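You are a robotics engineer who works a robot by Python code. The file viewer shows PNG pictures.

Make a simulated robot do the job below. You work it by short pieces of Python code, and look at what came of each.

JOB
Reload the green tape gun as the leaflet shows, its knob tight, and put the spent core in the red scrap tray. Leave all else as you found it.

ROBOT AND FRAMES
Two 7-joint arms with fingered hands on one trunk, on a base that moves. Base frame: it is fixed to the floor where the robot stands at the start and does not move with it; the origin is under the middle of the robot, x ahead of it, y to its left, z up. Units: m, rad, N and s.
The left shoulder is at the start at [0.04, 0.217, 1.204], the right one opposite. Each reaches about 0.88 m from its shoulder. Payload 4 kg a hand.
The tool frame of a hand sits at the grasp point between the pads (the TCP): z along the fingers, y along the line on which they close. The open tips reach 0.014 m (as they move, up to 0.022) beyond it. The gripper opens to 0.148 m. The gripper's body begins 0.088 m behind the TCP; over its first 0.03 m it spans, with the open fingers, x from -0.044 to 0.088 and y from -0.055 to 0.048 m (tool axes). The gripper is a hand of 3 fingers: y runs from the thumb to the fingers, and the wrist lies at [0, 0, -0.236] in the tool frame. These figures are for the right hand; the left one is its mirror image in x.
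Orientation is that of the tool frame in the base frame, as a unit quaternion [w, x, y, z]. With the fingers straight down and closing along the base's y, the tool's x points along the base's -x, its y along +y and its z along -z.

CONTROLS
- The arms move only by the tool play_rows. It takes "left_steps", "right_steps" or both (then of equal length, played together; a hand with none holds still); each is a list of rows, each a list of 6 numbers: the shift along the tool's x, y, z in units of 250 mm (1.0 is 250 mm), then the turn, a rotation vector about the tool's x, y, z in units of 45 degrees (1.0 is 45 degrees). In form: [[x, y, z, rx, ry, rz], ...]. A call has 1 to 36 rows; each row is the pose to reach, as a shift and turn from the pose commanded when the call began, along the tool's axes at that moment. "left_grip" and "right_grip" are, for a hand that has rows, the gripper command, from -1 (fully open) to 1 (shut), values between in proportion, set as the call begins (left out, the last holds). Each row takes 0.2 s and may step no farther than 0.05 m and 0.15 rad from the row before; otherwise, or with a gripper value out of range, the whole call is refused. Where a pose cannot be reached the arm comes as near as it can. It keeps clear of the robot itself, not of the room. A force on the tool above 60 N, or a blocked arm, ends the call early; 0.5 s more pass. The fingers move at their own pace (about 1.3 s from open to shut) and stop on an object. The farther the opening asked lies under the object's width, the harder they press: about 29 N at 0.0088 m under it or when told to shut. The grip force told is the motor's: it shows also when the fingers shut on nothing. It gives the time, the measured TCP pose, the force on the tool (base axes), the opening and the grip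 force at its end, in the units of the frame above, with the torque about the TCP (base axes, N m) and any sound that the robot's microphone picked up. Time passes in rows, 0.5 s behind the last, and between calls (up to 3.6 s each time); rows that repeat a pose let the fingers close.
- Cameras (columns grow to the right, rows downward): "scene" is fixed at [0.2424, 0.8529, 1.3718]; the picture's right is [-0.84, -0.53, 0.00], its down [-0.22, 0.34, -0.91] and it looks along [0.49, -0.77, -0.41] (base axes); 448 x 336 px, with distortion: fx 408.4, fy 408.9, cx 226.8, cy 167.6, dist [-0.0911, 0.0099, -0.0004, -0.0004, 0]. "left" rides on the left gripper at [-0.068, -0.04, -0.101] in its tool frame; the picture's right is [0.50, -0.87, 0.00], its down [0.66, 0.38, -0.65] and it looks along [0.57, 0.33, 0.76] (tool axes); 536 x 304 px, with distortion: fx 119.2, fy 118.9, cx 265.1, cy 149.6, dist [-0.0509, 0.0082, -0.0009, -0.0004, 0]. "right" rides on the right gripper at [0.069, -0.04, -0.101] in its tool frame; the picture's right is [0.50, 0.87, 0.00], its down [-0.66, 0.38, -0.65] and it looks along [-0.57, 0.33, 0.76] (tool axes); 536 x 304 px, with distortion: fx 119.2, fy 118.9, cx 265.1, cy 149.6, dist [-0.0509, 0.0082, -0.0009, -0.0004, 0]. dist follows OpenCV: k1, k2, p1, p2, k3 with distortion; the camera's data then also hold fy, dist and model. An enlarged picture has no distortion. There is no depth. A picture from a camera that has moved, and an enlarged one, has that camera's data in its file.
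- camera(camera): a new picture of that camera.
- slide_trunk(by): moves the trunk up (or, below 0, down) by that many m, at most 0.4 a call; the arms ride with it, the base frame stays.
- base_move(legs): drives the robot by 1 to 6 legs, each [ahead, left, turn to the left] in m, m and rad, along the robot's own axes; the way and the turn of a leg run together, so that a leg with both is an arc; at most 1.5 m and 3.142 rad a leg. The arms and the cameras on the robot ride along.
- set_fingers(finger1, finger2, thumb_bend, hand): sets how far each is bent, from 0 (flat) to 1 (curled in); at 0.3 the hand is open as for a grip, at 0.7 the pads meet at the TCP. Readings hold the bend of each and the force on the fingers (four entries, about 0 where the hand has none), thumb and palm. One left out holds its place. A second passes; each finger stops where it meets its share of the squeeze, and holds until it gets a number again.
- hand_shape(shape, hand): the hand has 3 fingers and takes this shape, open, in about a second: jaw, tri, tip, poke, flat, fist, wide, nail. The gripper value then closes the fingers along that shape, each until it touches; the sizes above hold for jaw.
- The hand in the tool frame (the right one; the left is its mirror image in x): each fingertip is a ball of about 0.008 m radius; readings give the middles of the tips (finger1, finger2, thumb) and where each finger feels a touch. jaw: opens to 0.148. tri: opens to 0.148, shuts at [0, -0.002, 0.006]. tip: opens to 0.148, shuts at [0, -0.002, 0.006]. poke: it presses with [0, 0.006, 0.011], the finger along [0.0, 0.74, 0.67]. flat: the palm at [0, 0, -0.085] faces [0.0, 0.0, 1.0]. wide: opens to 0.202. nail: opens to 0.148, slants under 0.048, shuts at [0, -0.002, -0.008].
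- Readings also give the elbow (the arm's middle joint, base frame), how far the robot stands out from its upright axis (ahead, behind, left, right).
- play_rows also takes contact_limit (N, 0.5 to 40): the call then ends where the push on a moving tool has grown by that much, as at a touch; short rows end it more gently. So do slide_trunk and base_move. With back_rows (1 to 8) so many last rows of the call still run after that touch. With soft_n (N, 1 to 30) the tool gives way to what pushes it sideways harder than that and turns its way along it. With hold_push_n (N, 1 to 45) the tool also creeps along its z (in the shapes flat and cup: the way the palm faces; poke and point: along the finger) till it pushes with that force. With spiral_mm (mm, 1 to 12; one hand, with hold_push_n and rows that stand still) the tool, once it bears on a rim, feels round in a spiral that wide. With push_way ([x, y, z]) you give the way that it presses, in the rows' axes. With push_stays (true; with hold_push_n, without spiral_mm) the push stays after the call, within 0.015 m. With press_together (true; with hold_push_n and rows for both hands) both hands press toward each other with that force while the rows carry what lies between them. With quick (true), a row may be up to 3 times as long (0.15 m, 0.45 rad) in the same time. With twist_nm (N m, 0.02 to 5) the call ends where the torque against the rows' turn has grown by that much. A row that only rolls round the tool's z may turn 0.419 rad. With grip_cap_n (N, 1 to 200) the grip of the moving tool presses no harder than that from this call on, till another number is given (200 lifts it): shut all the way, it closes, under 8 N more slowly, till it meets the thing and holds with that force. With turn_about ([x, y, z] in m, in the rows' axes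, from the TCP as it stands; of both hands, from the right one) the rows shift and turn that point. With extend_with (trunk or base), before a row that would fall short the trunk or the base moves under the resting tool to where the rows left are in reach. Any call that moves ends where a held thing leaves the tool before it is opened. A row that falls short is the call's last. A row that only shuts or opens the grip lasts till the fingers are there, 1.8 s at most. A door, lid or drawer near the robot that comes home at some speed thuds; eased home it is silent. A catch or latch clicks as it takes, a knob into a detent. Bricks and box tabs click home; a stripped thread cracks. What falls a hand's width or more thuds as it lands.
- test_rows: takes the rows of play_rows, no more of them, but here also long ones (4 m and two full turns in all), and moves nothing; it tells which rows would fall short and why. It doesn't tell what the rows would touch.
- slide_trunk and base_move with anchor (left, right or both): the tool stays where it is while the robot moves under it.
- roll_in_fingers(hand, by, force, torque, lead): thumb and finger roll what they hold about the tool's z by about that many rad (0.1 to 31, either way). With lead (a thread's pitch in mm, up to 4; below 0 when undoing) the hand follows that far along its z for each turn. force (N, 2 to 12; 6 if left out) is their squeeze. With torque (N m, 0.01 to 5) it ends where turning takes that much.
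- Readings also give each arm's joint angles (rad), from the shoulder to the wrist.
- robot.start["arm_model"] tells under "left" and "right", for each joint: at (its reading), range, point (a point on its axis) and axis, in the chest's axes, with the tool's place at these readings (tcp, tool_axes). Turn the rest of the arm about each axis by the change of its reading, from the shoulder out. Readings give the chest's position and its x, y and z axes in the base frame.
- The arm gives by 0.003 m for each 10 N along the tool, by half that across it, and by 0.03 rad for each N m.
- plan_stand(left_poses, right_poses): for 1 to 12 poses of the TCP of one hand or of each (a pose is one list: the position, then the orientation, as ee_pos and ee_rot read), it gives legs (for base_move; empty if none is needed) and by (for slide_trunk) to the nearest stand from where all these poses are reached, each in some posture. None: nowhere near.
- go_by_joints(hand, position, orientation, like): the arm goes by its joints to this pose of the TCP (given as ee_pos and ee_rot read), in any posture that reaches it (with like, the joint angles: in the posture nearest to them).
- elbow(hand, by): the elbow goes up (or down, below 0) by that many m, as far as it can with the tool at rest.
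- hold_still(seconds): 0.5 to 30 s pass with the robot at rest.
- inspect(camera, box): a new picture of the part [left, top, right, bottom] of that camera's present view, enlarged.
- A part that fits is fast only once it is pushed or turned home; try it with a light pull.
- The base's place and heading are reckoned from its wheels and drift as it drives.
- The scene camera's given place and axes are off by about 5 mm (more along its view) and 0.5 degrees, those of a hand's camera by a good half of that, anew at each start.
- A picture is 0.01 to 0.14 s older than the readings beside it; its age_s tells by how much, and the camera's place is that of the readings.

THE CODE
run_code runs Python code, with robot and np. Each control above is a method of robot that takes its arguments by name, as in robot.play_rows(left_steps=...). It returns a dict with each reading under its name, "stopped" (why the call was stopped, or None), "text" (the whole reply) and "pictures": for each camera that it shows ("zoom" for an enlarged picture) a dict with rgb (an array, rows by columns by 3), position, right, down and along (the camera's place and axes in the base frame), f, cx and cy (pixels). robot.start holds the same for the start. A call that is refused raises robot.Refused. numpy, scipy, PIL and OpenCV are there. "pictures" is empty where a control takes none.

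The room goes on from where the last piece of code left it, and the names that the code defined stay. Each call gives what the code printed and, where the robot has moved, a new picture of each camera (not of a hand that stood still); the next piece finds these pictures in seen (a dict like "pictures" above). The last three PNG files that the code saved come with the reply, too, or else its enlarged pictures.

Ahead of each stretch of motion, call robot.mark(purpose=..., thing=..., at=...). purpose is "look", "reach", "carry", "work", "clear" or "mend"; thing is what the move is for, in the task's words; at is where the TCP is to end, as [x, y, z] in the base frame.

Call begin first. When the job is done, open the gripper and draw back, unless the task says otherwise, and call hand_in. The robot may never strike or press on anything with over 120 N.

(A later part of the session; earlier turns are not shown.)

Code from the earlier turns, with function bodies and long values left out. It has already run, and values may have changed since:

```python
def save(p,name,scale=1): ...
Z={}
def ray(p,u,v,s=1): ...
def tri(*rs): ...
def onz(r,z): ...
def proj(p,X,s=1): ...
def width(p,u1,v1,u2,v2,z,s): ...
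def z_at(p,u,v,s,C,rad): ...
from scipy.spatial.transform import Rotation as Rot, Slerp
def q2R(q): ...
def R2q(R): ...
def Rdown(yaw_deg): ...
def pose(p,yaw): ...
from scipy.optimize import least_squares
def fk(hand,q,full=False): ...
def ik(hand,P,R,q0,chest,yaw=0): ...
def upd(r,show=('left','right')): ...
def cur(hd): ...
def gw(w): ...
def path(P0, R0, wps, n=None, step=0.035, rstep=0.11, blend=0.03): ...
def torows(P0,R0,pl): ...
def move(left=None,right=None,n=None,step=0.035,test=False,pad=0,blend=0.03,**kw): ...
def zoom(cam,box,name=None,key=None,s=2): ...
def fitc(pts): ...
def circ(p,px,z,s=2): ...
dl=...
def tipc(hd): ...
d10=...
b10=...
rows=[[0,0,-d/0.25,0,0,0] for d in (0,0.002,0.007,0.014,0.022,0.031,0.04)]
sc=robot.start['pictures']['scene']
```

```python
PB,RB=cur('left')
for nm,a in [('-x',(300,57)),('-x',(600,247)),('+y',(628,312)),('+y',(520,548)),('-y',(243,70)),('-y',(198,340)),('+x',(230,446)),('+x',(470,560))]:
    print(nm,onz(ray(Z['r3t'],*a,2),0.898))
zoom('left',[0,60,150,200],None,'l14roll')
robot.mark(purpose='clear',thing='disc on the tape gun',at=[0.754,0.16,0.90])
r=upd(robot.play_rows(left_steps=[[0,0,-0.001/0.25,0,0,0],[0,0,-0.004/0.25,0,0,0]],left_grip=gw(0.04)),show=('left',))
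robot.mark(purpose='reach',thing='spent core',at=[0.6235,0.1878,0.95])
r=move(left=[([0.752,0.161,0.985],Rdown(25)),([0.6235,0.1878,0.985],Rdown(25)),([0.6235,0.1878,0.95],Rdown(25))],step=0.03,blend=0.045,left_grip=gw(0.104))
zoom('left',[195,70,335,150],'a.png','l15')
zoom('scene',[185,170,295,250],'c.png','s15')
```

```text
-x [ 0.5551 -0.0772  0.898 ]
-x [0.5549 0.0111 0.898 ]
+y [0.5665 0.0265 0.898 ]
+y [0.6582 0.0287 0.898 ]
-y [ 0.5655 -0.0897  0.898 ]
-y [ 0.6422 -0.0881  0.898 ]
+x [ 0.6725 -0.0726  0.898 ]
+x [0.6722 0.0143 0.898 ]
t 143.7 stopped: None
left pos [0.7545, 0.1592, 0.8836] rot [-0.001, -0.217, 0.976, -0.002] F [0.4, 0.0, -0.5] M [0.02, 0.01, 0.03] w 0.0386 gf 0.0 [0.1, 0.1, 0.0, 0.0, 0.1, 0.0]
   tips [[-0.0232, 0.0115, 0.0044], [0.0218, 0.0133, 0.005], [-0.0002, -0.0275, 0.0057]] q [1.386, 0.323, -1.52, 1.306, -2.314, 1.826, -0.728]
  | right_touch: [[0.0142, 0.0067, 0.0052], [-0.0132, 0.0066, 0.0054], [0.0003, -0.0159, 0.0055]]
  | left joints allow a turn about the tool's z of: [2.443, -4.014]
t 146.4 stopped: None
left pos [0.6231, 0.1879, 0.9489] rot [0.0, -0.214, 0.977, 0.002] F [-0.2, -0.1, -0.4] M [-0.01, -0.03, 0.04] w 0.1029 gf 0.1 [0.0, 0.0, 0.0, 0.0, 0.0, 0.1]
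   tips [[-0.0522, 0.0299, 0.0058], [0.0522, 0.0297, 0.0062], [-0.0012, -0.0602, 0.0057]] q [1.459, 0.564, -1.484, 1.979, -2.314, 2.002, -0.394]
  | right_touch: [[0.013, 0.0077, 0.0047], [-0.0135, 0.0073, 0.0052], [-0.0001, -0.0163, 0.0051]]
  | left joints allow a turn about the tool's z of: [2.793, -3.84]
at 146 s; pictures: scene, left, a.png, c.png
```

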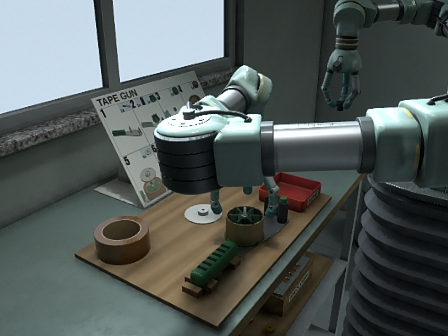

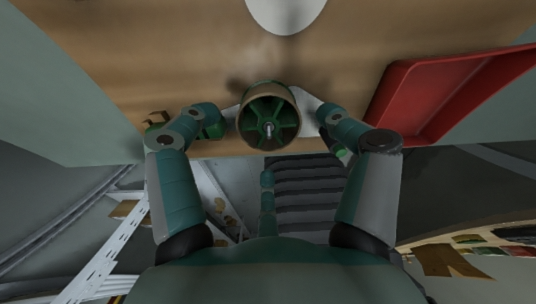

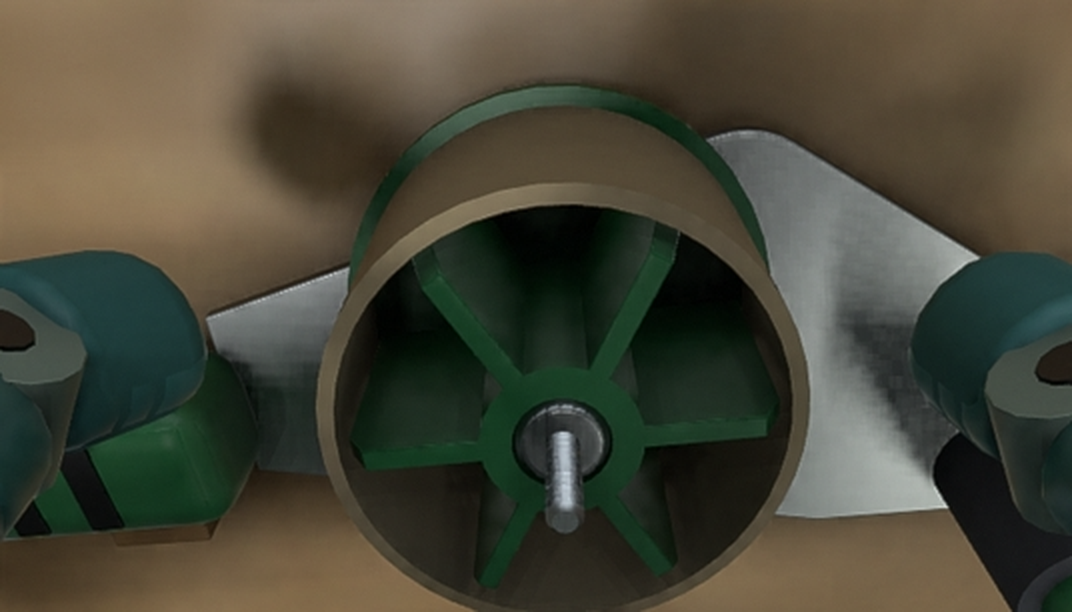

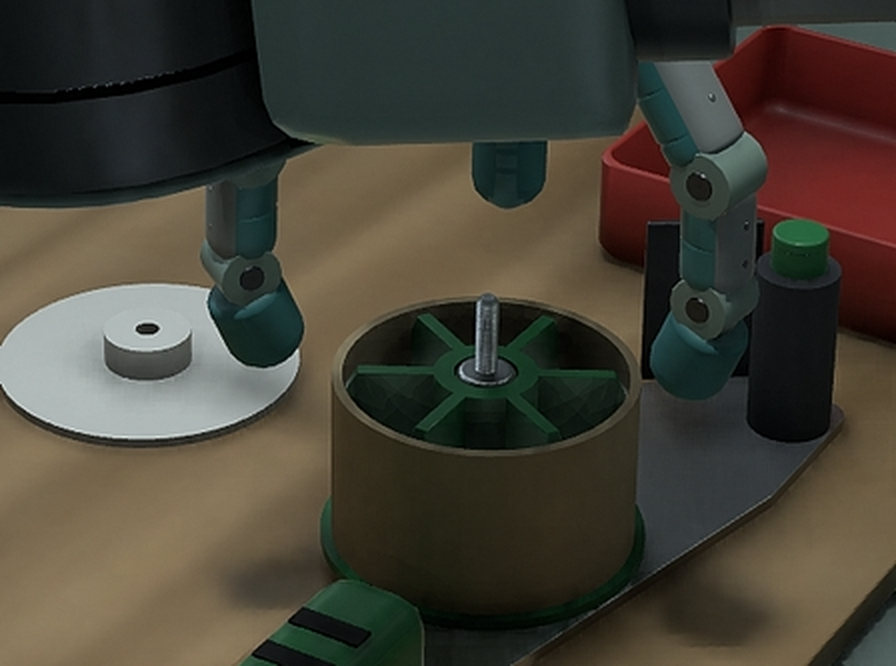

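```python
robot.mark(purpose='reach',thing='spent core',at=[0.6235,0.1878,0.913])
r=move(left=[([0.6235,0.1878,0.913],Rdown(25))],n=4,left_grip=gw(0.094))
r=upd(robot.play_rows(left_steps=[[0]*6],left_grip=1,grip_cap_n=10),show=('left',))
print(tipc('left')); PC,RC=cur('left')
robot.mark(purpose='carry',thing='spent core',at=[0.6235,0.1878,0.933])
rows=[[0,0,-d/0.25,0,0,0] for d in (0.001,0.005,0.01,0.015,0.02)]
r=upd(robot.play_rows(left_steps=rows,contact_limit=8),show=('left',))
zoom('left',[195,70,335,150],'a.png','l16')
zoom('scene',[185,170,295,250],'c.png','s16')
```

```text
t 147.7 stopped: None
left pos [0.6245, 0.1895, 0.9138] rot [0.0, -0.214, 0.977, 0.002] F [0.2, -0.4, -0.4] M [0.0, 0.01, -0.01] w 0.0933 gf 0.2 [0.1, 0.0, 0.1, 0.0, 0.1, 0.0]
   tips [[-0.0464, 0.0266, 0.0062], [0.0465, 0.0278, 0.0056], [-0.0001, -0.0553, 0.0061]] q [1.395, 0.562, -1.515, 1.962, -2.36, 1.944, -0.379]
  | right_touch: [[0.0128, 0.0074, 0.0053], [-0.0132, 0.0063, 0.0047], [0.0002, -0.0163, 0.005]]
  | left joints allow a turn about the tool's z of: [2.793, -3.665]
t 149.0 stopped: None
left pos [0.6246, 0.1894, 0.9137] rot [0.0, -0.214, 0.977, 0.001] F [0.4, -0.5, 0.5] M [0.03, -0.04, -0.01] w 0.0753 gf 9.4 [7.7, 7.6, 0.0, 0.1, 7.9, 0.1]
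   tips [[-0.0392, 0.0228, 0.0062], [0.0405, 0.0229, 0.0063], [0.0001, -0.0464, 0.0054]] q [1.395, 0.562, -1.515, 1.962, -2.36, 1.943, -0.379]
  | left_mean force: [0.37, -0.16, -0.25]
  | left_touch: [[-0.0338, 0.0186, 0.0057], [0.0359, 0.0208, 0.0066], [0.0015, -0.0403, 0.0059]]
  | right_mean force: [0.06, 0.03, -0.03]
  | right_touch: [[0.0128, 0.007, 0.0054], [-0.013, 0.0068, 0.0049], [0.0002, -0.0161, 0.0057]]
  | left joints allow a turn about the tool's z of: [2.793, -3.665]
(array([0.6241, 0.1888, 0.9077]), array([ 0.0007, -0.0003]), np.float64(0.07618421420626152))
t 150.9 stopped: None
left pos [0.6225, 0.1884, 0.9338] rot [0.001, -0.219, 0.976, 0.0] F [1.4, -0.1, 0.3] M [-0.04, -0.03, -0.01] w 0.0749 gf 9.9 [8.3, 8.0, 0.2, 0.0, 8.2, 0.0]
   tips [[-0.0392, 0.0228, 0.0062], [0.0405, 0.0229, 0.0063], [0.0001, -0.0464, 0.0054]] q [1.414, 0.56, -1.48, 1.974, -2.354, 1.995, -0.387]
  | left_touch: [[-0.0339, 0.019, 0.0053], [0.0361, 0.0208, 0.0065], [0.0014, -0.0402, 0.0065]]
  | right_touch: [[0.013, 0.007, 0.0053], [-0.013, 0.0062, 0.0048], [-0.0001, -0.016, 0.005]]
  | left joints allow a turn about the tool's z of: [2.793, -3.84]
at 151 s; pictures: scene, left, a.png, c.png
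```

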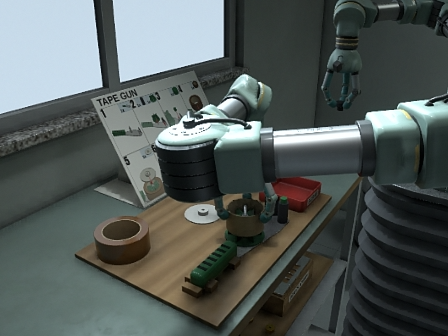

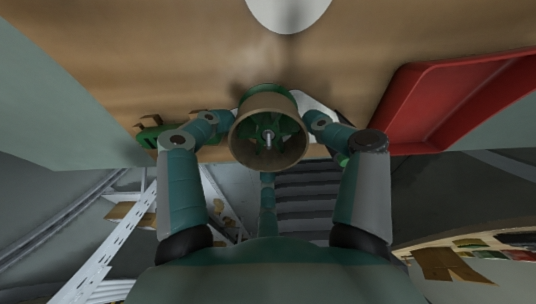

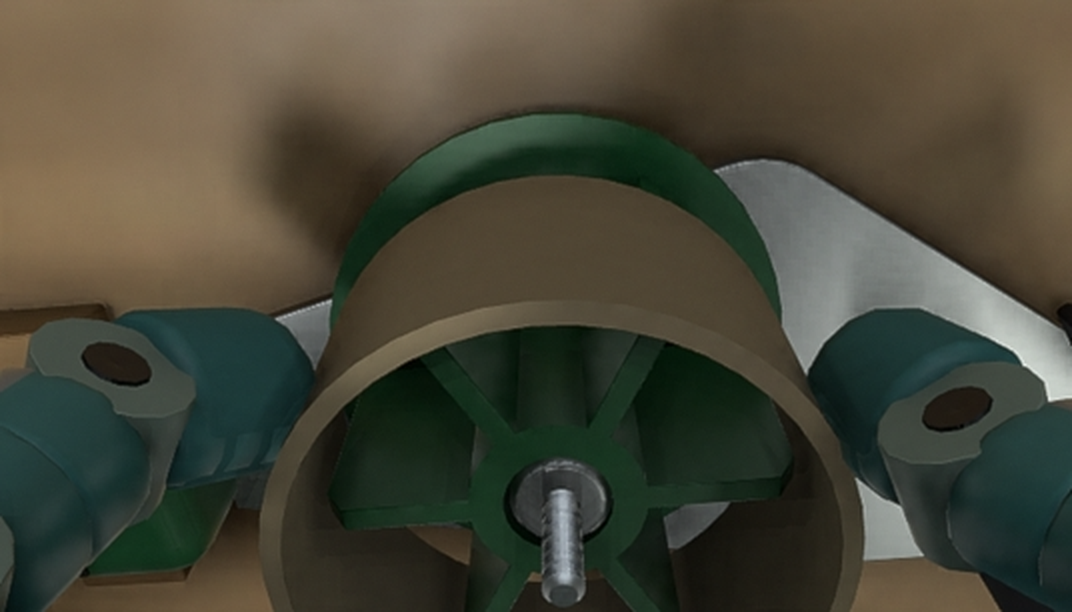

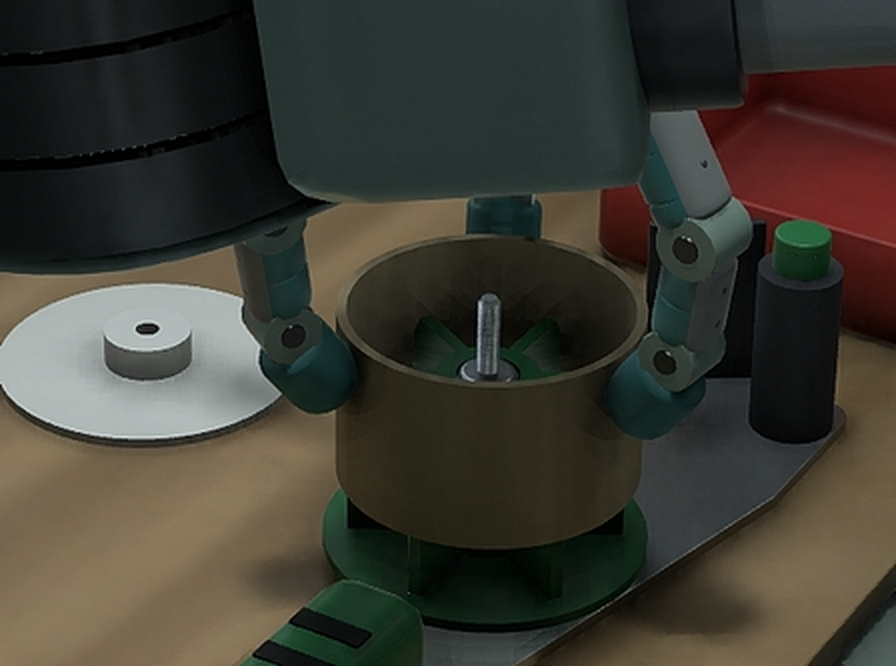

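```python
robot.mark(purpose='carry',thing='spent core',at=[0.62,-0.025,0.908])
rows=[[0,0,-d/0.25,0,0,0] for d in (0.008,0.02,0.035)]
P0,R0=cur('left')
pl=[(P0+[0,0,d],R0) for d in (0.008,0.02,0.035,0.052)]
pl+=path(pl[-1][0],R0,[([P0[0],P0[1],1.012],R0),([0.62,-0.025,1.012],Rdown(15)),([0.62,-0.025,0.955],Rdown(15))],step=0.03,blend=0.035)[1:]
r=upd(robot.play_rows(left_steps=torows(P0,R0,pl)),show=('left',))
zoom('left',[180,50,360,170],'a.png','l17')
zoom('scene',[220,150,330,230],'c.png','s17')
```

```text
t 154.4 stopped: None
left pos [0.6198, -0.0262, 0.9554] rot [0.0, -0.129, 0.992, -0.003] F [0.1, 0.4, -0.3] M [0.03, 0.01, 0.01] w 0.0749 gf 10.3 [8.1, 8.1, 0.1, 0.0, 8.1, 0.1]
   tips [[-0.0392, 0.0228, 0.0062], [0.0405, 0.0229, 0.0063], [0.0001, -0.0464, 0.0054]] q [1.492, -0.009, -1.508, 1.567, -2.314, 1.995, -0.401]
  | left_touch: [[-0.0339, 0.0191, 0.0061], [0.0367, 0.0201, 0.0058], [0.0008, -0.0399, 0.0062]]
  | right_touch: [[0.013, 0.0065, 0.0052], [-0.0133, 0.0071, 0.0049], [0.0004, -0.0159, 0.0056]]
  | left joints allow a turn about the tool's z of: [2.793, -3.665]
at 154 s; pictures: scene, left, a.png, c.png
```

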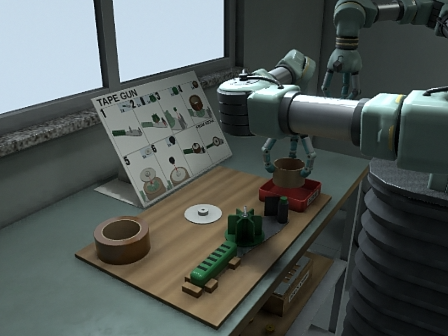

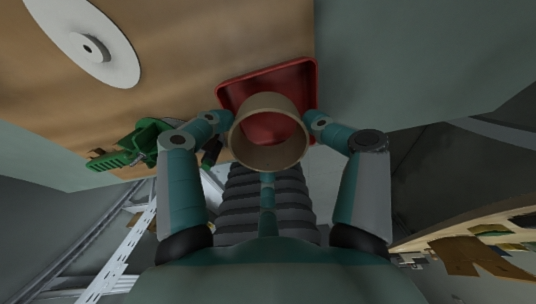

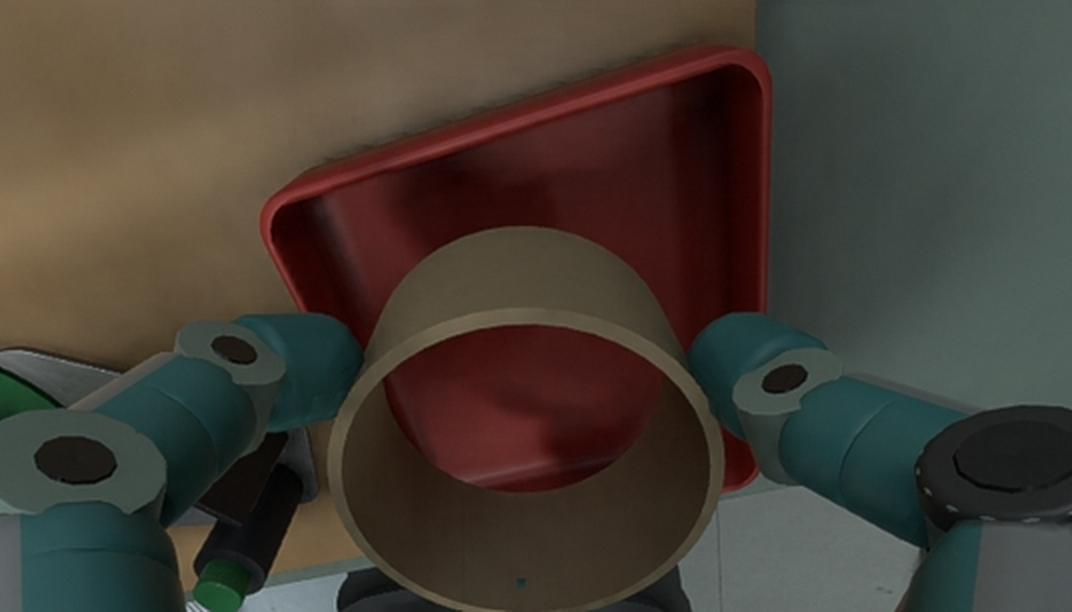

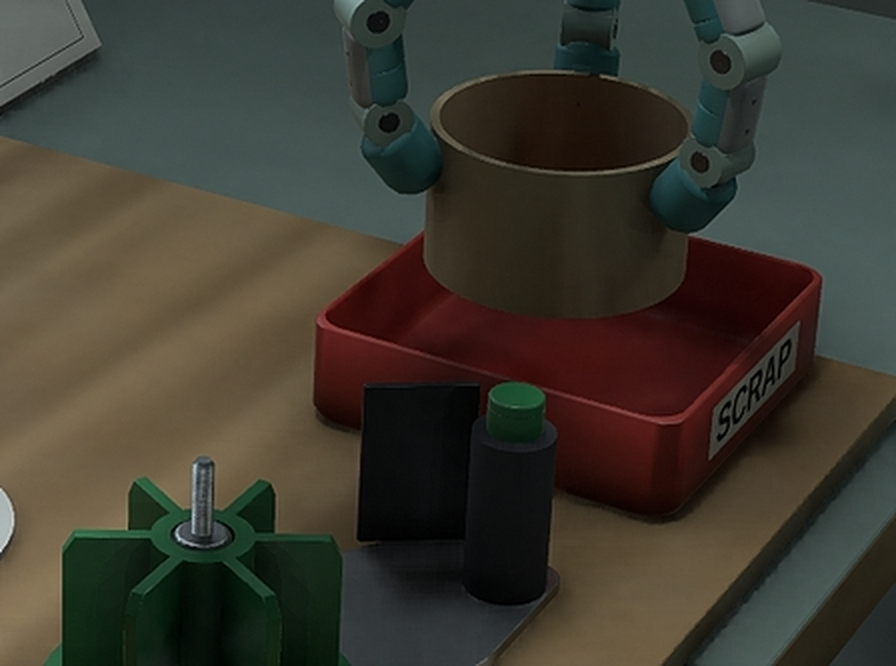

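```python
d12=[(222,210),(245,140),(300,68),(370,15),(760,12),(830,65),(885,140),(912,210),(921,280),(808,490),(730,540),(640,570),(480,570),(400,552),(320,505),(268,445)]
b12=[(458,385),(490,320),(563,298),(630,318),(668,385),(640,442),(565,467),(490,442)]
def corr(p,x):
    B=np.array([p['right'],p['down'],p['along']]).T
    B2=B@Rot.from_rotvec(x[:3]).as_matrix()
    q=dict(p); q['position']=np.array(p['position'])+B@x[3:6]; q['right'],q['down'],q['along']=B2.T
    return q
def cres(p,px,c,z,rad,s=2): return [np.linalg.norm(onz(ray(p,u,v,s),z)[:2]-c)-rad for u,v in px]
HC=np.array([0.6235,0.1878])
def f(x):
    rd,rb=x[6],x[7]
    o=cres(corr(Z['l10'],x),d10,HC,0.9205,rd)+cres(corr(Z['l10'],x),b10,HC,0.9305,rb)+cres(corr(Z['l12'],x),d12,HC,0.9205,rd)+cres(corr(Z['l12'],x),b12,HC,0.9305,rb)
    o+=list(0.3*np.array(cres(corr(Z['l3'],x),dl,HC-[0.0015,0.0012],0.9205,rd)))
    return np.r_[np.array(o)/0.0004,x[:3]/0.006,x[3:6]/0.003,(rd-0.045)/0.0005]
s=least_squares(f,[0,0,0,0,0,0,0.045,0.013]); XL=s.x; print(XL,np.sqrt(np.mean(s.fun**2)))
p=corr(Z['l17'],XL)
for nm,a in [('+x',(300,203)),('+x',(710,68)),('-y',(761,110)),('-y',(759,300)),('+y',(274,240)),('+y',(305,310))]:
    print(nm,onz(ray(p,*a,2),0.898))
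rl=[(349,80),(352,160),(375,250),(420,320),(500,353),(570,335),(640,270),(695,180),(722,80),(727,10),(357,10)]
print('roll',circ(corr(Z['l9roll'],XL),rl,0.908))
```

```text
[ 0.0028 -0.011  -0.     -0.0003 -0.0001  0.0061  0.0454  0.013 ] 1.131937721042849
+x [0.6748 0.0146 0.898 ]
+x [ 0.6749 -0.083   0.898 ]
-y [ 0.6643 -0.0935  0.898 ]
-y [ 0.6206 -0.0932  0.898 ]
+y [0.669  0.0252 0.898 ]
+y [0.6506 0.0264 0.898 ]
roll (array([0.816 , 0.3646]), np.float64(0.03854847106502263), np.float64(0.00023062365743734315))
at 154 s; pictures: none, as the robot has not moved
```

```python
robot.mark(purpose='carry',thing='spent core',at=[0.621,-0.027,0.908])
r=move(left=[([0.621,-0.027,0.919],Rdown(15))],n=4)
r=move(left=[([0.621,-0.027,0.901],Rdown(15))],n=6,contact_limit=2.5)
zoom('left',[180,50,360,170],'a.png','l18')
zoom('scene',[240,150,330,220],'c.png','s18')
```

```text
t 155.7 stopped: None
left pos [0.6213, -0.0254, 0.9183] rot [-0.002, -0.129, 0.992, 0.004] F [-0.2, 0.2, 0.0] M [-0.02, 0.02, 0.0] w 0.0749 gf 10.2 [8.1, 8.1, 0.1, 0.0, 8.1, 0.0]
   tips [[-0.0392, 0.0228, 0.0062], [0.0405, 0.0229, 0.0063], [0.0001, -0.0464, 0.0054]] q [1.435, -0.017, -1.55, 1.538, -2.339, 1.943, -0.394]
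  | left_touch: [[-0.0345, 0.0188, 0.0056], [0.0366, 0.0195, 0.0063], [0.0013, -0.0401, 0.0069]]
  | right_touch: [[0.0132, 0.0065, 0.0055], [-0.0129, 0.0071, 0.0054], [-0.0004, -0.0158, 0.005]]
  | left joints allow a turn about the tool's z of: [2.793, -3.665]
t 157.3 stopped: stopped in row 5 (left hand): the force on the tool changed by as much as was asked; the commanded pose now lies on the row's line, as far along as the tool got
left pos [0.6222, -0.0267, 0.9088] rot [0.003, -0.134, 0.991, 0.002] F [-0.1, -0.2, 0.0] M [-0.04, 0.03, -0.03] w 0.0749 gf 10.1 [8.1, 8.3, 0.1, 0.1, 9.4, 0.0]
   tips [[-0.0392, 0.0228, 0.0062], [0.0405, 0.0229, 0.0063], [0.0001, -0.0464, 0.0054]] q [1.421, -0.017, -1.56, 1.543, -2.354, 1.927, -0.372]
  | left_touch: [[-0.0338, 0.0188, 0.006], [0.0358, 0.0205, 0.0061], [0.0006, -0.0402, 0.0061]]
  | right_touch: [[0.0126, 0.008, 0.0047], [-0.0126, 0.0077, 0.0057], [0.0002, -0.0168, 0.0049]]
  | left joints allow a turn about the tool's z of: [2.793, -3.665]
  | stopped in row 5 (left hand): the force on the tool changed by as much as was asked; the commanded pose now lies on the row's line, as far along as the tool got
at 157 s; pictures: scene, left, a.png, c.png
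```

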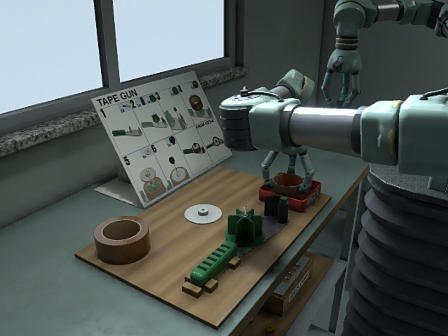

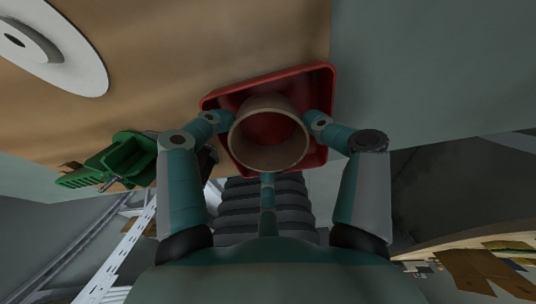

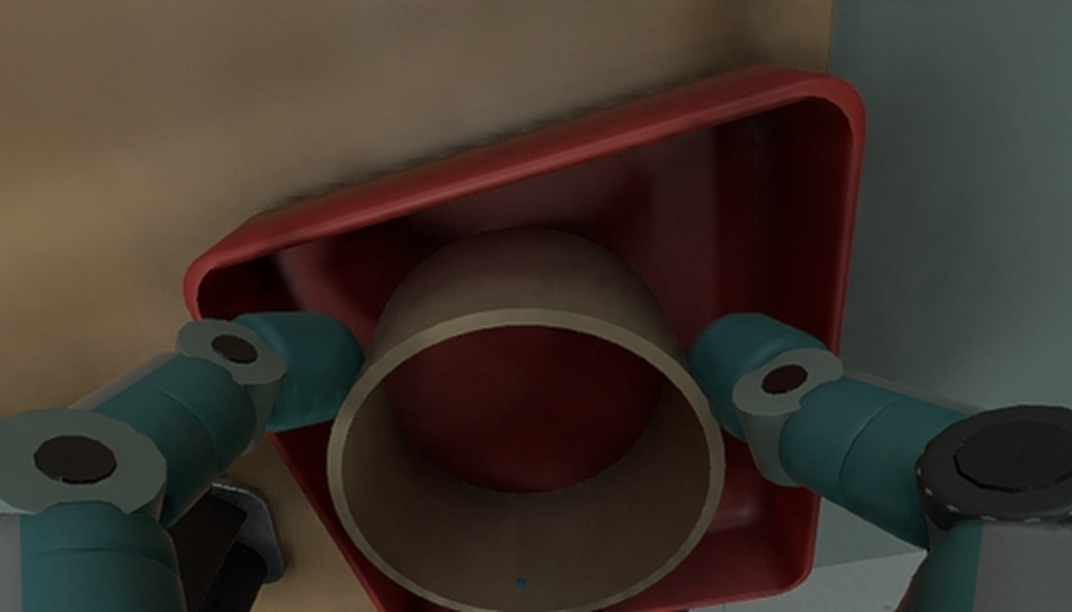

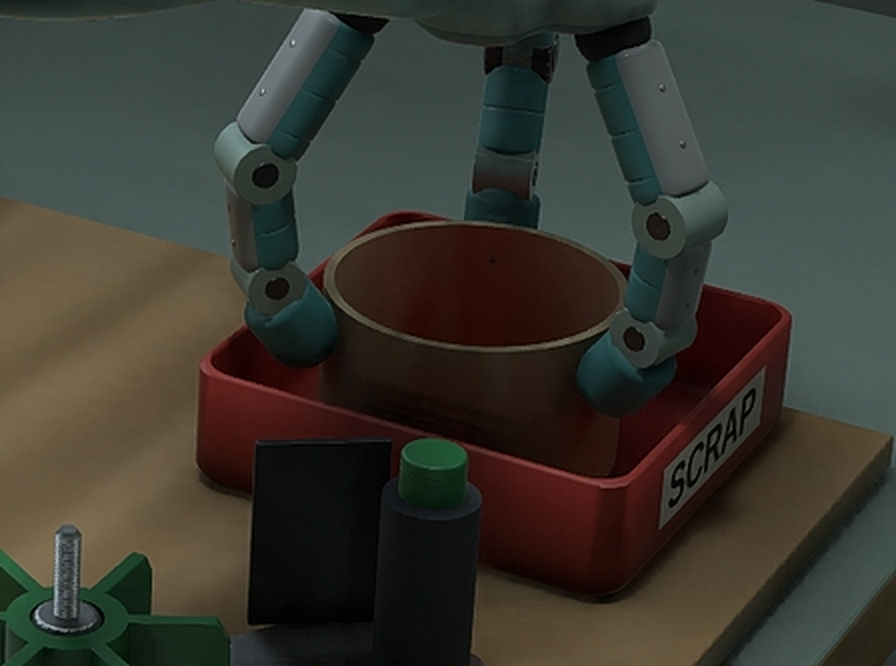

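```python
robot.mark(purpose='clear',thing='spent core',at=[0.622,-0.027,0.94])
r=upd(robot.play_rows(left_steps=[[0,0,0,0,0,0],[0,0,-0.004/0.25,0,0,0],[0,0,-0.025/0.25,0,0,0]],left_grip=gw(0.089)),show=('left',))
robot.mark(purpose='reach',thing='new tape roll',at=[0.816,0.365,0.945])
kw=dict(left=[([0.625,-0.02,1.0],Rdown(15)),([0.81,0.355,1.0],Rdown(25)),([0.816,0.365,0.945],Rdown(25))],step=0.04,blend=0.04)
t=move(**kw,test=True)
if 'every row is in reach' in t['text']:
    r=move(**kw,left_grip=gw(0.14))
    zoom('left',[180,60,360,180],'a.png','l19')
    zoom('scene',[70,190,180,275],'c.png','s19')
```

```text
t 159.3 stopped: None
left pos [0.6214, -0.0269, 0.9343] rot [0.003, -0.133, 0.991, 0.001] F [-0.2, 0.5, 0.0] M [-0.03, -0.01, 0.0] w 0.0888 gf 0.1 [0.0, 0.1, 0.0, 0.0, 0.1, 0.0]
   tips [[-0.045, 0.0269, 0.0061], [0.0453, 0.0259, 0.006], [0.0004, -0.0534, 0.0064]] q [1.468, -0.012, -1.541, 1.56, -2.323, 1.955, -0.375]
  | right_touch: [[0.0133, 0.0077, 0.005], [-0.0129, 0.0067, 0.0051], [-0.0001, -0.017, 0.0051]]
  | left joints allow a turn about the tool's z of: [2.793, -3.665]
16 every row is in reach
left fingertips at the last pose, as now bent (base frame): [[0.847, 0.407, 0.938], [0.765, 0.37, 0.938], [0.839, 0.317, 0.938]]
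t 162.9 stopped: None
left pos [0.8169, 0.3652, 0.9456] rot [-0.001, -0.215, 0.977, 0.0] F [0.4, 0.3, 0.8] M [0.02, 0.02, -0.01] w 0.139 gf 0.0 [0.0, 0.0, 0.0, 0.0, 0.0, 0.1]
   tips [[-0.068, 0.0388, 0.0061], [0.0677, 0.0392, 0.0057], [0.0002, -0.0775, 0.0067]] q [1.576, 0.55, -1.649, 0.977, -2.098, 1.822, -1.286]
  | right_touch: [[0.0128, 0.0066, 0.0052], [-0.0134, 0.007, 0.0056], [-0.0001, -0.0163, 0.0054]]
  | left joints allow a turn about the tool's z of: [1.745, -4.538]
at 163 s; pictures: scene, left, a.png, c.png
```

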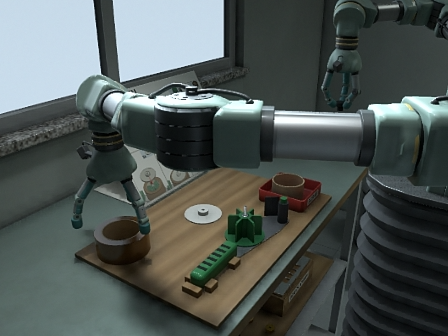

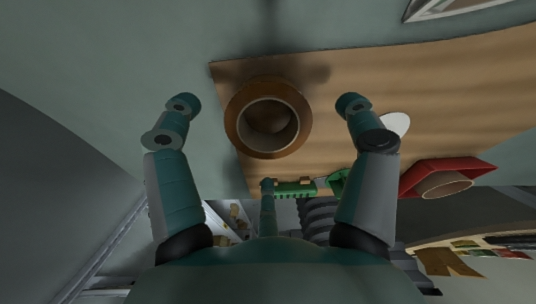

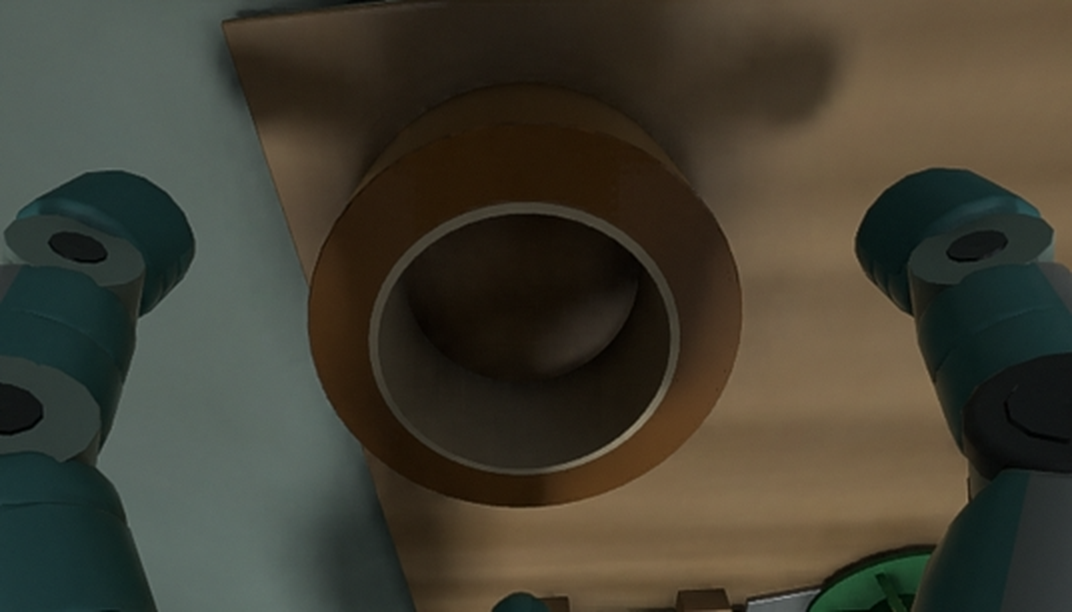

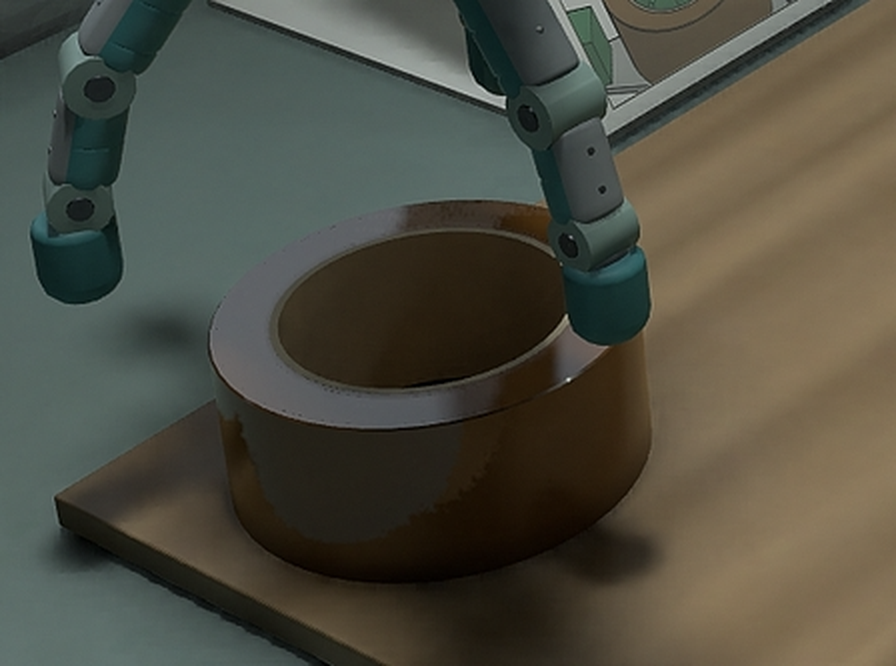

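```python
ri19=[(379,345),(395,282),(450,232),(527,214),(600,231),(653,280),(670,340),(652,402),(600,450),(525,468),(450,451),(396,402)]
c,rr,e=circ(corr(Z['l19'],XL),ri19,0.908); print(c,rr,e)
assert np.linalg.norm(c-[0.816,0.365])<0.006
robot.mark(purpose='reach',thing='new tape roll',at=[c[0],c[1],0.898])
r=move(left=[([c[0],c[1],0.898],Rdown(25))],n=5,left_grip=gw(0.13))
r=upd(robot.play_rows(left_steps=[[0]*6],left_grip=1,grip_cap_n=18),show=('left',))
print(tipc('left')); PR,RR=cur('left')
zoom('left',[180,80,360,200],'a.png','l20')
zoom('scene',[70,190,180,275],'c.png','s20')
```

```text
[0.8121 0.3646] 0.038638579335056385 0.00015507559483676382
t 164.3 stopped: None
left pos [0.8132, 0.3636, 0.8956] rot [-0.001, -0.214, 0.977, 0.0] F [0.5, 0.3, -0.5] M [-0.03, 0.01, -0.01] w 0.1285 gf 0.1 [0.1, 0.0, 0.0, 0.1, 0.0, 0.1]
   tips [[-0.0623, 0.036, 0.0054], [0.0641, 0.0363, 0.0066], [-0.0009, -0.0717, 0.0056]] q [1.489, 0.553, -1.634, 0.99, -2.103, 1.733, -1.232]
  | right_touch: [[0.013, 0.0066, 0.005], [-0.0123, 0.0068, 0.0053], [0.0, -0.0154, 0.004]]
  | left joints allow a turn about the tool's z of: [1.745, -4.538]
t 166.3 stopped: None
left pos [0.8131, 0.3639, 0.8953] rot [-0.001, -0.215, 0.977, 0.0] F [-0.4, 1.1, -0.4] M [0.03, -0.01, 0.02] w 0.1044 gf 17.9 [15.9, 15.8, 0.1, 0.0, 15.6, 0.0]
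   tips [[-0.0531, 0.0302, 0.0056], [0.0518, 0.0301, 0.0061], [0.0002, -0.0612, 0.0057]] q [1.489, 0.553, -1.634, 0.99, -2.103, 1.731, -1.23]
  | left_mean force: [-0.08, 0.35, -0.17]
  | left_touch: [[-0.0479, 0.0282, 0.0061], [0.0476, 0.0267, 0.0055], [0.0008, -0.0554, 0.0059]]
  | right_mean force: [0.29, 0.11, 0.07]
  | right_touch: [[0.0129, 0.0067, 0.0051], [-0.0136, 0.0068, 0.0047], [-0.0003, -0.0158, 0.0048]]
  | left joints allow a turn about the tool's z of: [1.745, -4.538]
(array([0.8139, 0.3638, 0.8895]), array([-0.0007, -0.0005]), np.float64(0.10546927267292659))
at 166 s; pictures: scene, left, a.png, c.png
```

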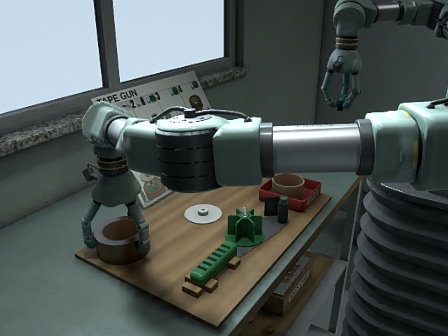

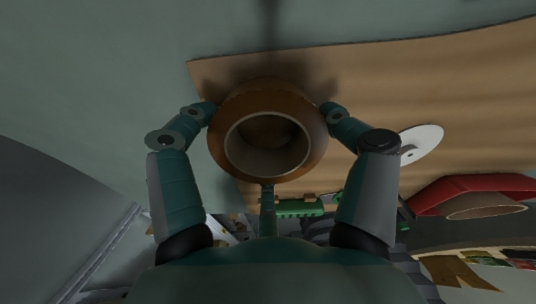

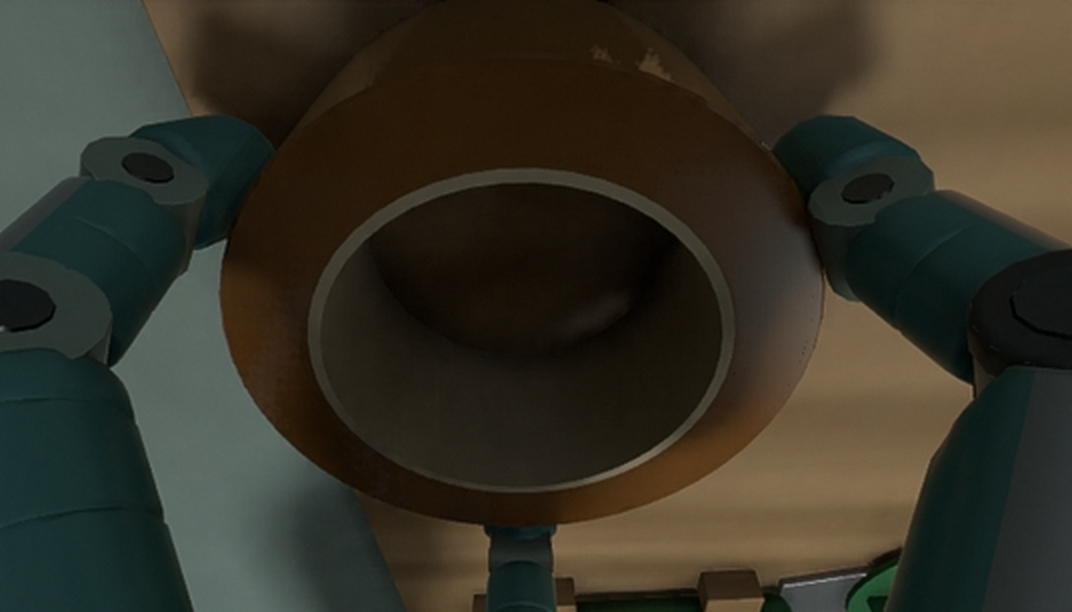

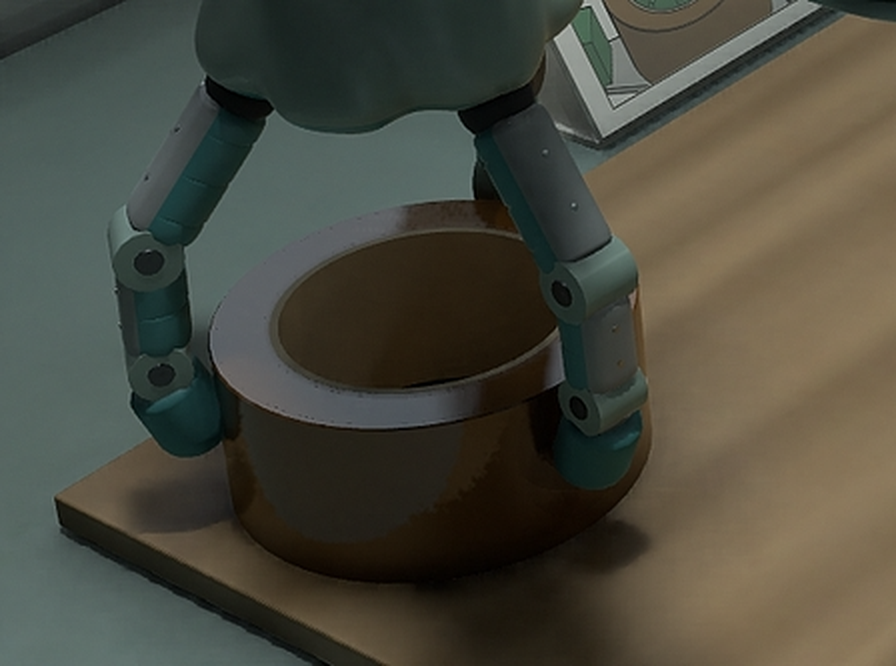

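```python
robot.mark(purpose='carry',thing='new tape roll',at=[0.623,0.188,0.905])
P0,R0=cur('left')
r=move(left=[([P0[0],P0[1],1.005],Rdown(25)),([0.623,0.188,1.005],Rdown(25)),([0.623,0.188,0.962],Rdown(25))],step=0.03,blend=0.04,pad=1)
zoom('left',[205,90,335,190],'a.png','l21')
zoom('scene',[195,165,295,250],'c.png','s21')
```

```text
t 170.0 stopped: None
left pos [0.6231, 0.1867, 0.9636] rot [-0.001, -0.219, 0.976, -0.001] F [0.5, 0.5, -2.2] M [-0.01, 0.0, -0.03] w 0.1039 gf 18.4 [15.3, 15.5, 0.1, 0.0, 16.4, 0.0]
   tips [[-0.0517, 0.03, 0.0061], [0.0518, 0.0301, 0.0061], [0.0002, -0.0612, 0.0057]] q [1.534, 0.564, -1.529, 1.981, -2.231, 1.957, -0.353]
  | left_touch: [[-0.0477, 0.0266, 0.0063], [0.0475, 0.0269, 0.0066], [0.0016, -0.0562, 0.0058]]
  | right_touch: [[0.0139, 0.0064, 0.0047], [-0.0128, 0.0065, 0.0051], [0.0001, -0.016, 0.0048]]
  | left joints allow a turn about the tool's z of: [2.793, -3.84]
at 170 s; pictures: scene, left, a.png, c.png
```

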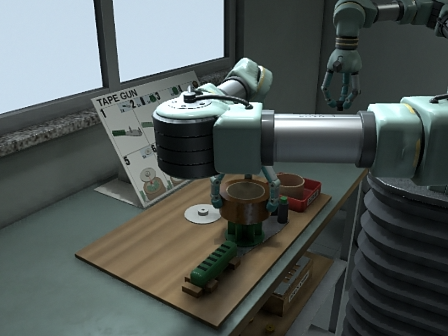

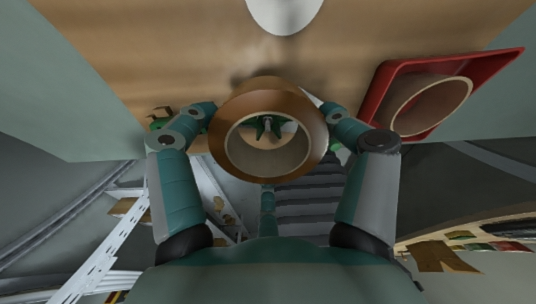

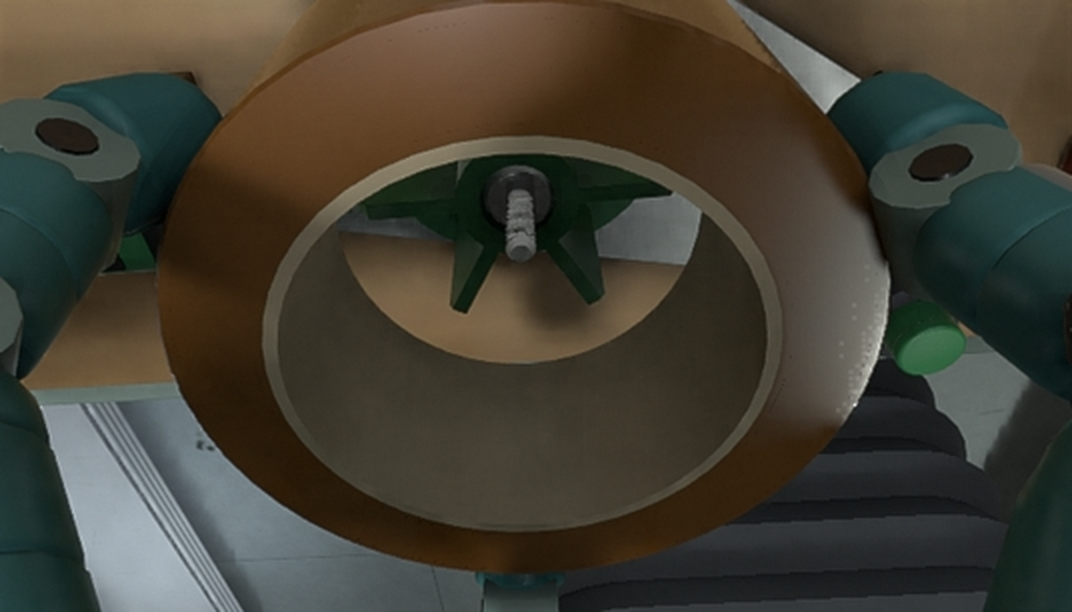

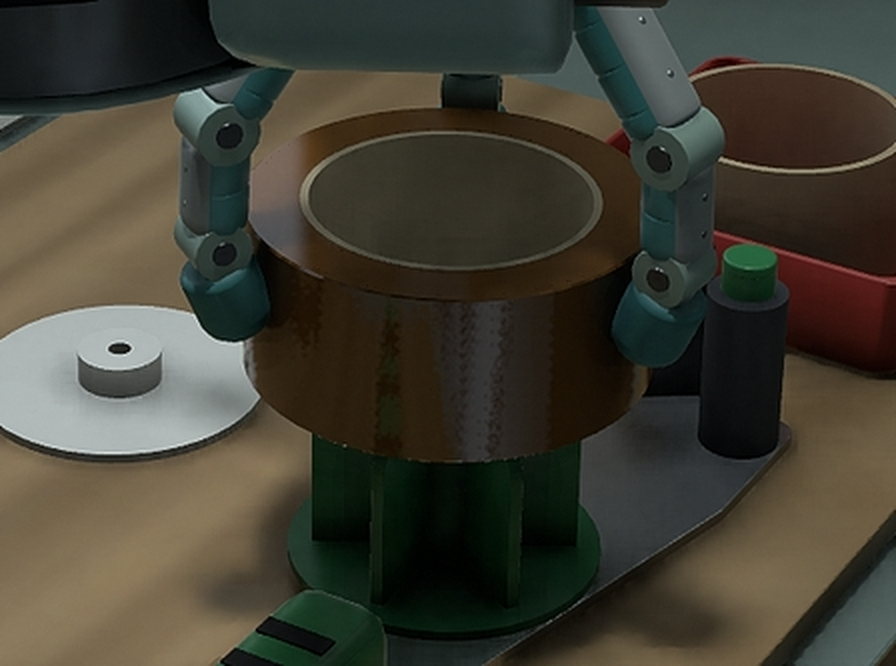

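```python
p=corr(Z['l21'],XL)
rt=[(278,345),(297,268),(370,198),(450,164),(524,154),(600,166),(680,200),(745,265),(766,345),(740,425),(660,495),(522,530),(400,503),(308,432)]
rb=[(343,235),(365,292),(420,337),(522,363),(620,337),(675,285),(700,215)]
print('roll top',circ(p,rt,0.9763),'bottom',circ(p,rb,0.9283))
print('spindle',onz(ray(p,517,197,2),0.9175),'tip',onz(ray(p,521,250,2),0.9405))
print('ref core', circ(corr(Z['l15'],XL),[(335,412),(360,310),(440,240),(565,204),(690,238),(765,315),(791,410),(750,520),(660,590),(385,540)],0.917),onz(ray(corr(Z['l15'],XL),562,440,2),0.9175),onz(ray(corr(Z['l15'],XL),565,520,2),0.9405))
s_=Z['s21']
print(width(s_,243,365,649,372,0.9283,2),width(s_,288,552,602,556,0.869,2),width(s_,307,197,594,203,0.9763,2))
```

```text
roll top (array([0.6223, 0.1863]), np.float64(0.03875081552525229), np.float64(0.00021937247347351597)) bottom (array([0.6233, 0.1863]), np.float64(0.03809247297875852), np.float64(0.00031852802158140224))
spindle [0.6249 0.1865 0.9175] tip [0.6253 0.1858 0.9405]
ref core (array([0.625, 0.188]), np.float64(0.03796815388490528), np.float64(0.00022372093955338218)) [0.6256 0.1877 0.9175] [0.6253 0.1875 0.9405]
(array([0.6151, 0.192 , 0.9283]), np.float64(0.1113333329267923)) (array([0.6137, 0.1928, 0.869 ]), np.float64(0.0883715194974373)) (array([0.6187, 0.1851, 0.9763]), np.float64(0.07756125119560474))
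at 170 s; pictures: none, as the robot has not moved
```

```python
robot.mark(purpose='carry',thing='new tape roll',at=[0.6237,0.187,0.904])
r=move(left=[([0.6237,0.187,0.955],Rdown(25)),([0.6237,0.187,0.899],Rdown(25))],n=14,contact_limit=6,blend=0.004)
zoom('left',[205,90,335,190],'a.png','l22')
zoom('scene',[195,175,295,260],'c.png','s22')
```

```text
t 173.6 stopped: stopped in row 14 (left hand): the force on the tool changed by as much as was asked; the commanded pose now lies on the row's line, as far along as the tool got
left pos [0.6257, 0.1877, 0.9042] rot [0.0, -0.216, 0.976, 0.001] F [-1.3, 0.0, -1.1] M [-0.02, 0.11, -0.02] w 0.1038 gf 18.3 [15.1, 16.6, 0.1, 0.0, 17.4, 0.0]
   tips [[-0.052, 0.0286, 0.0061], [0.0523, 0.0283, 0.0055], [0.0002, -0.0612, 0.0057]] q [1.428, 0.559, -1.585, 1.957, -2.314, 1.861, -0.33]
  | left_touch: [[-0.0476, 0.027, 0.0068], [0.0482, 0.0259, 0.0062], [0.001, -0.0569, 0.005]]
  | right_touch: [[0.0131, 0.0078, 0.0051], [-0.0128, 0.0078, 0.0047], [-0.0002, -0.0165, 0.0054]]
  | left joints allow a turn about the tool's z of: [2.967, -3.665]
  | stopped in row 14 (left hand): the force on the tool changed by as much as was asked; the commanded pose now lies on the row's line, as far along as the tool got
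at 174 s; pictures: scene, left, a.png, c.png
```

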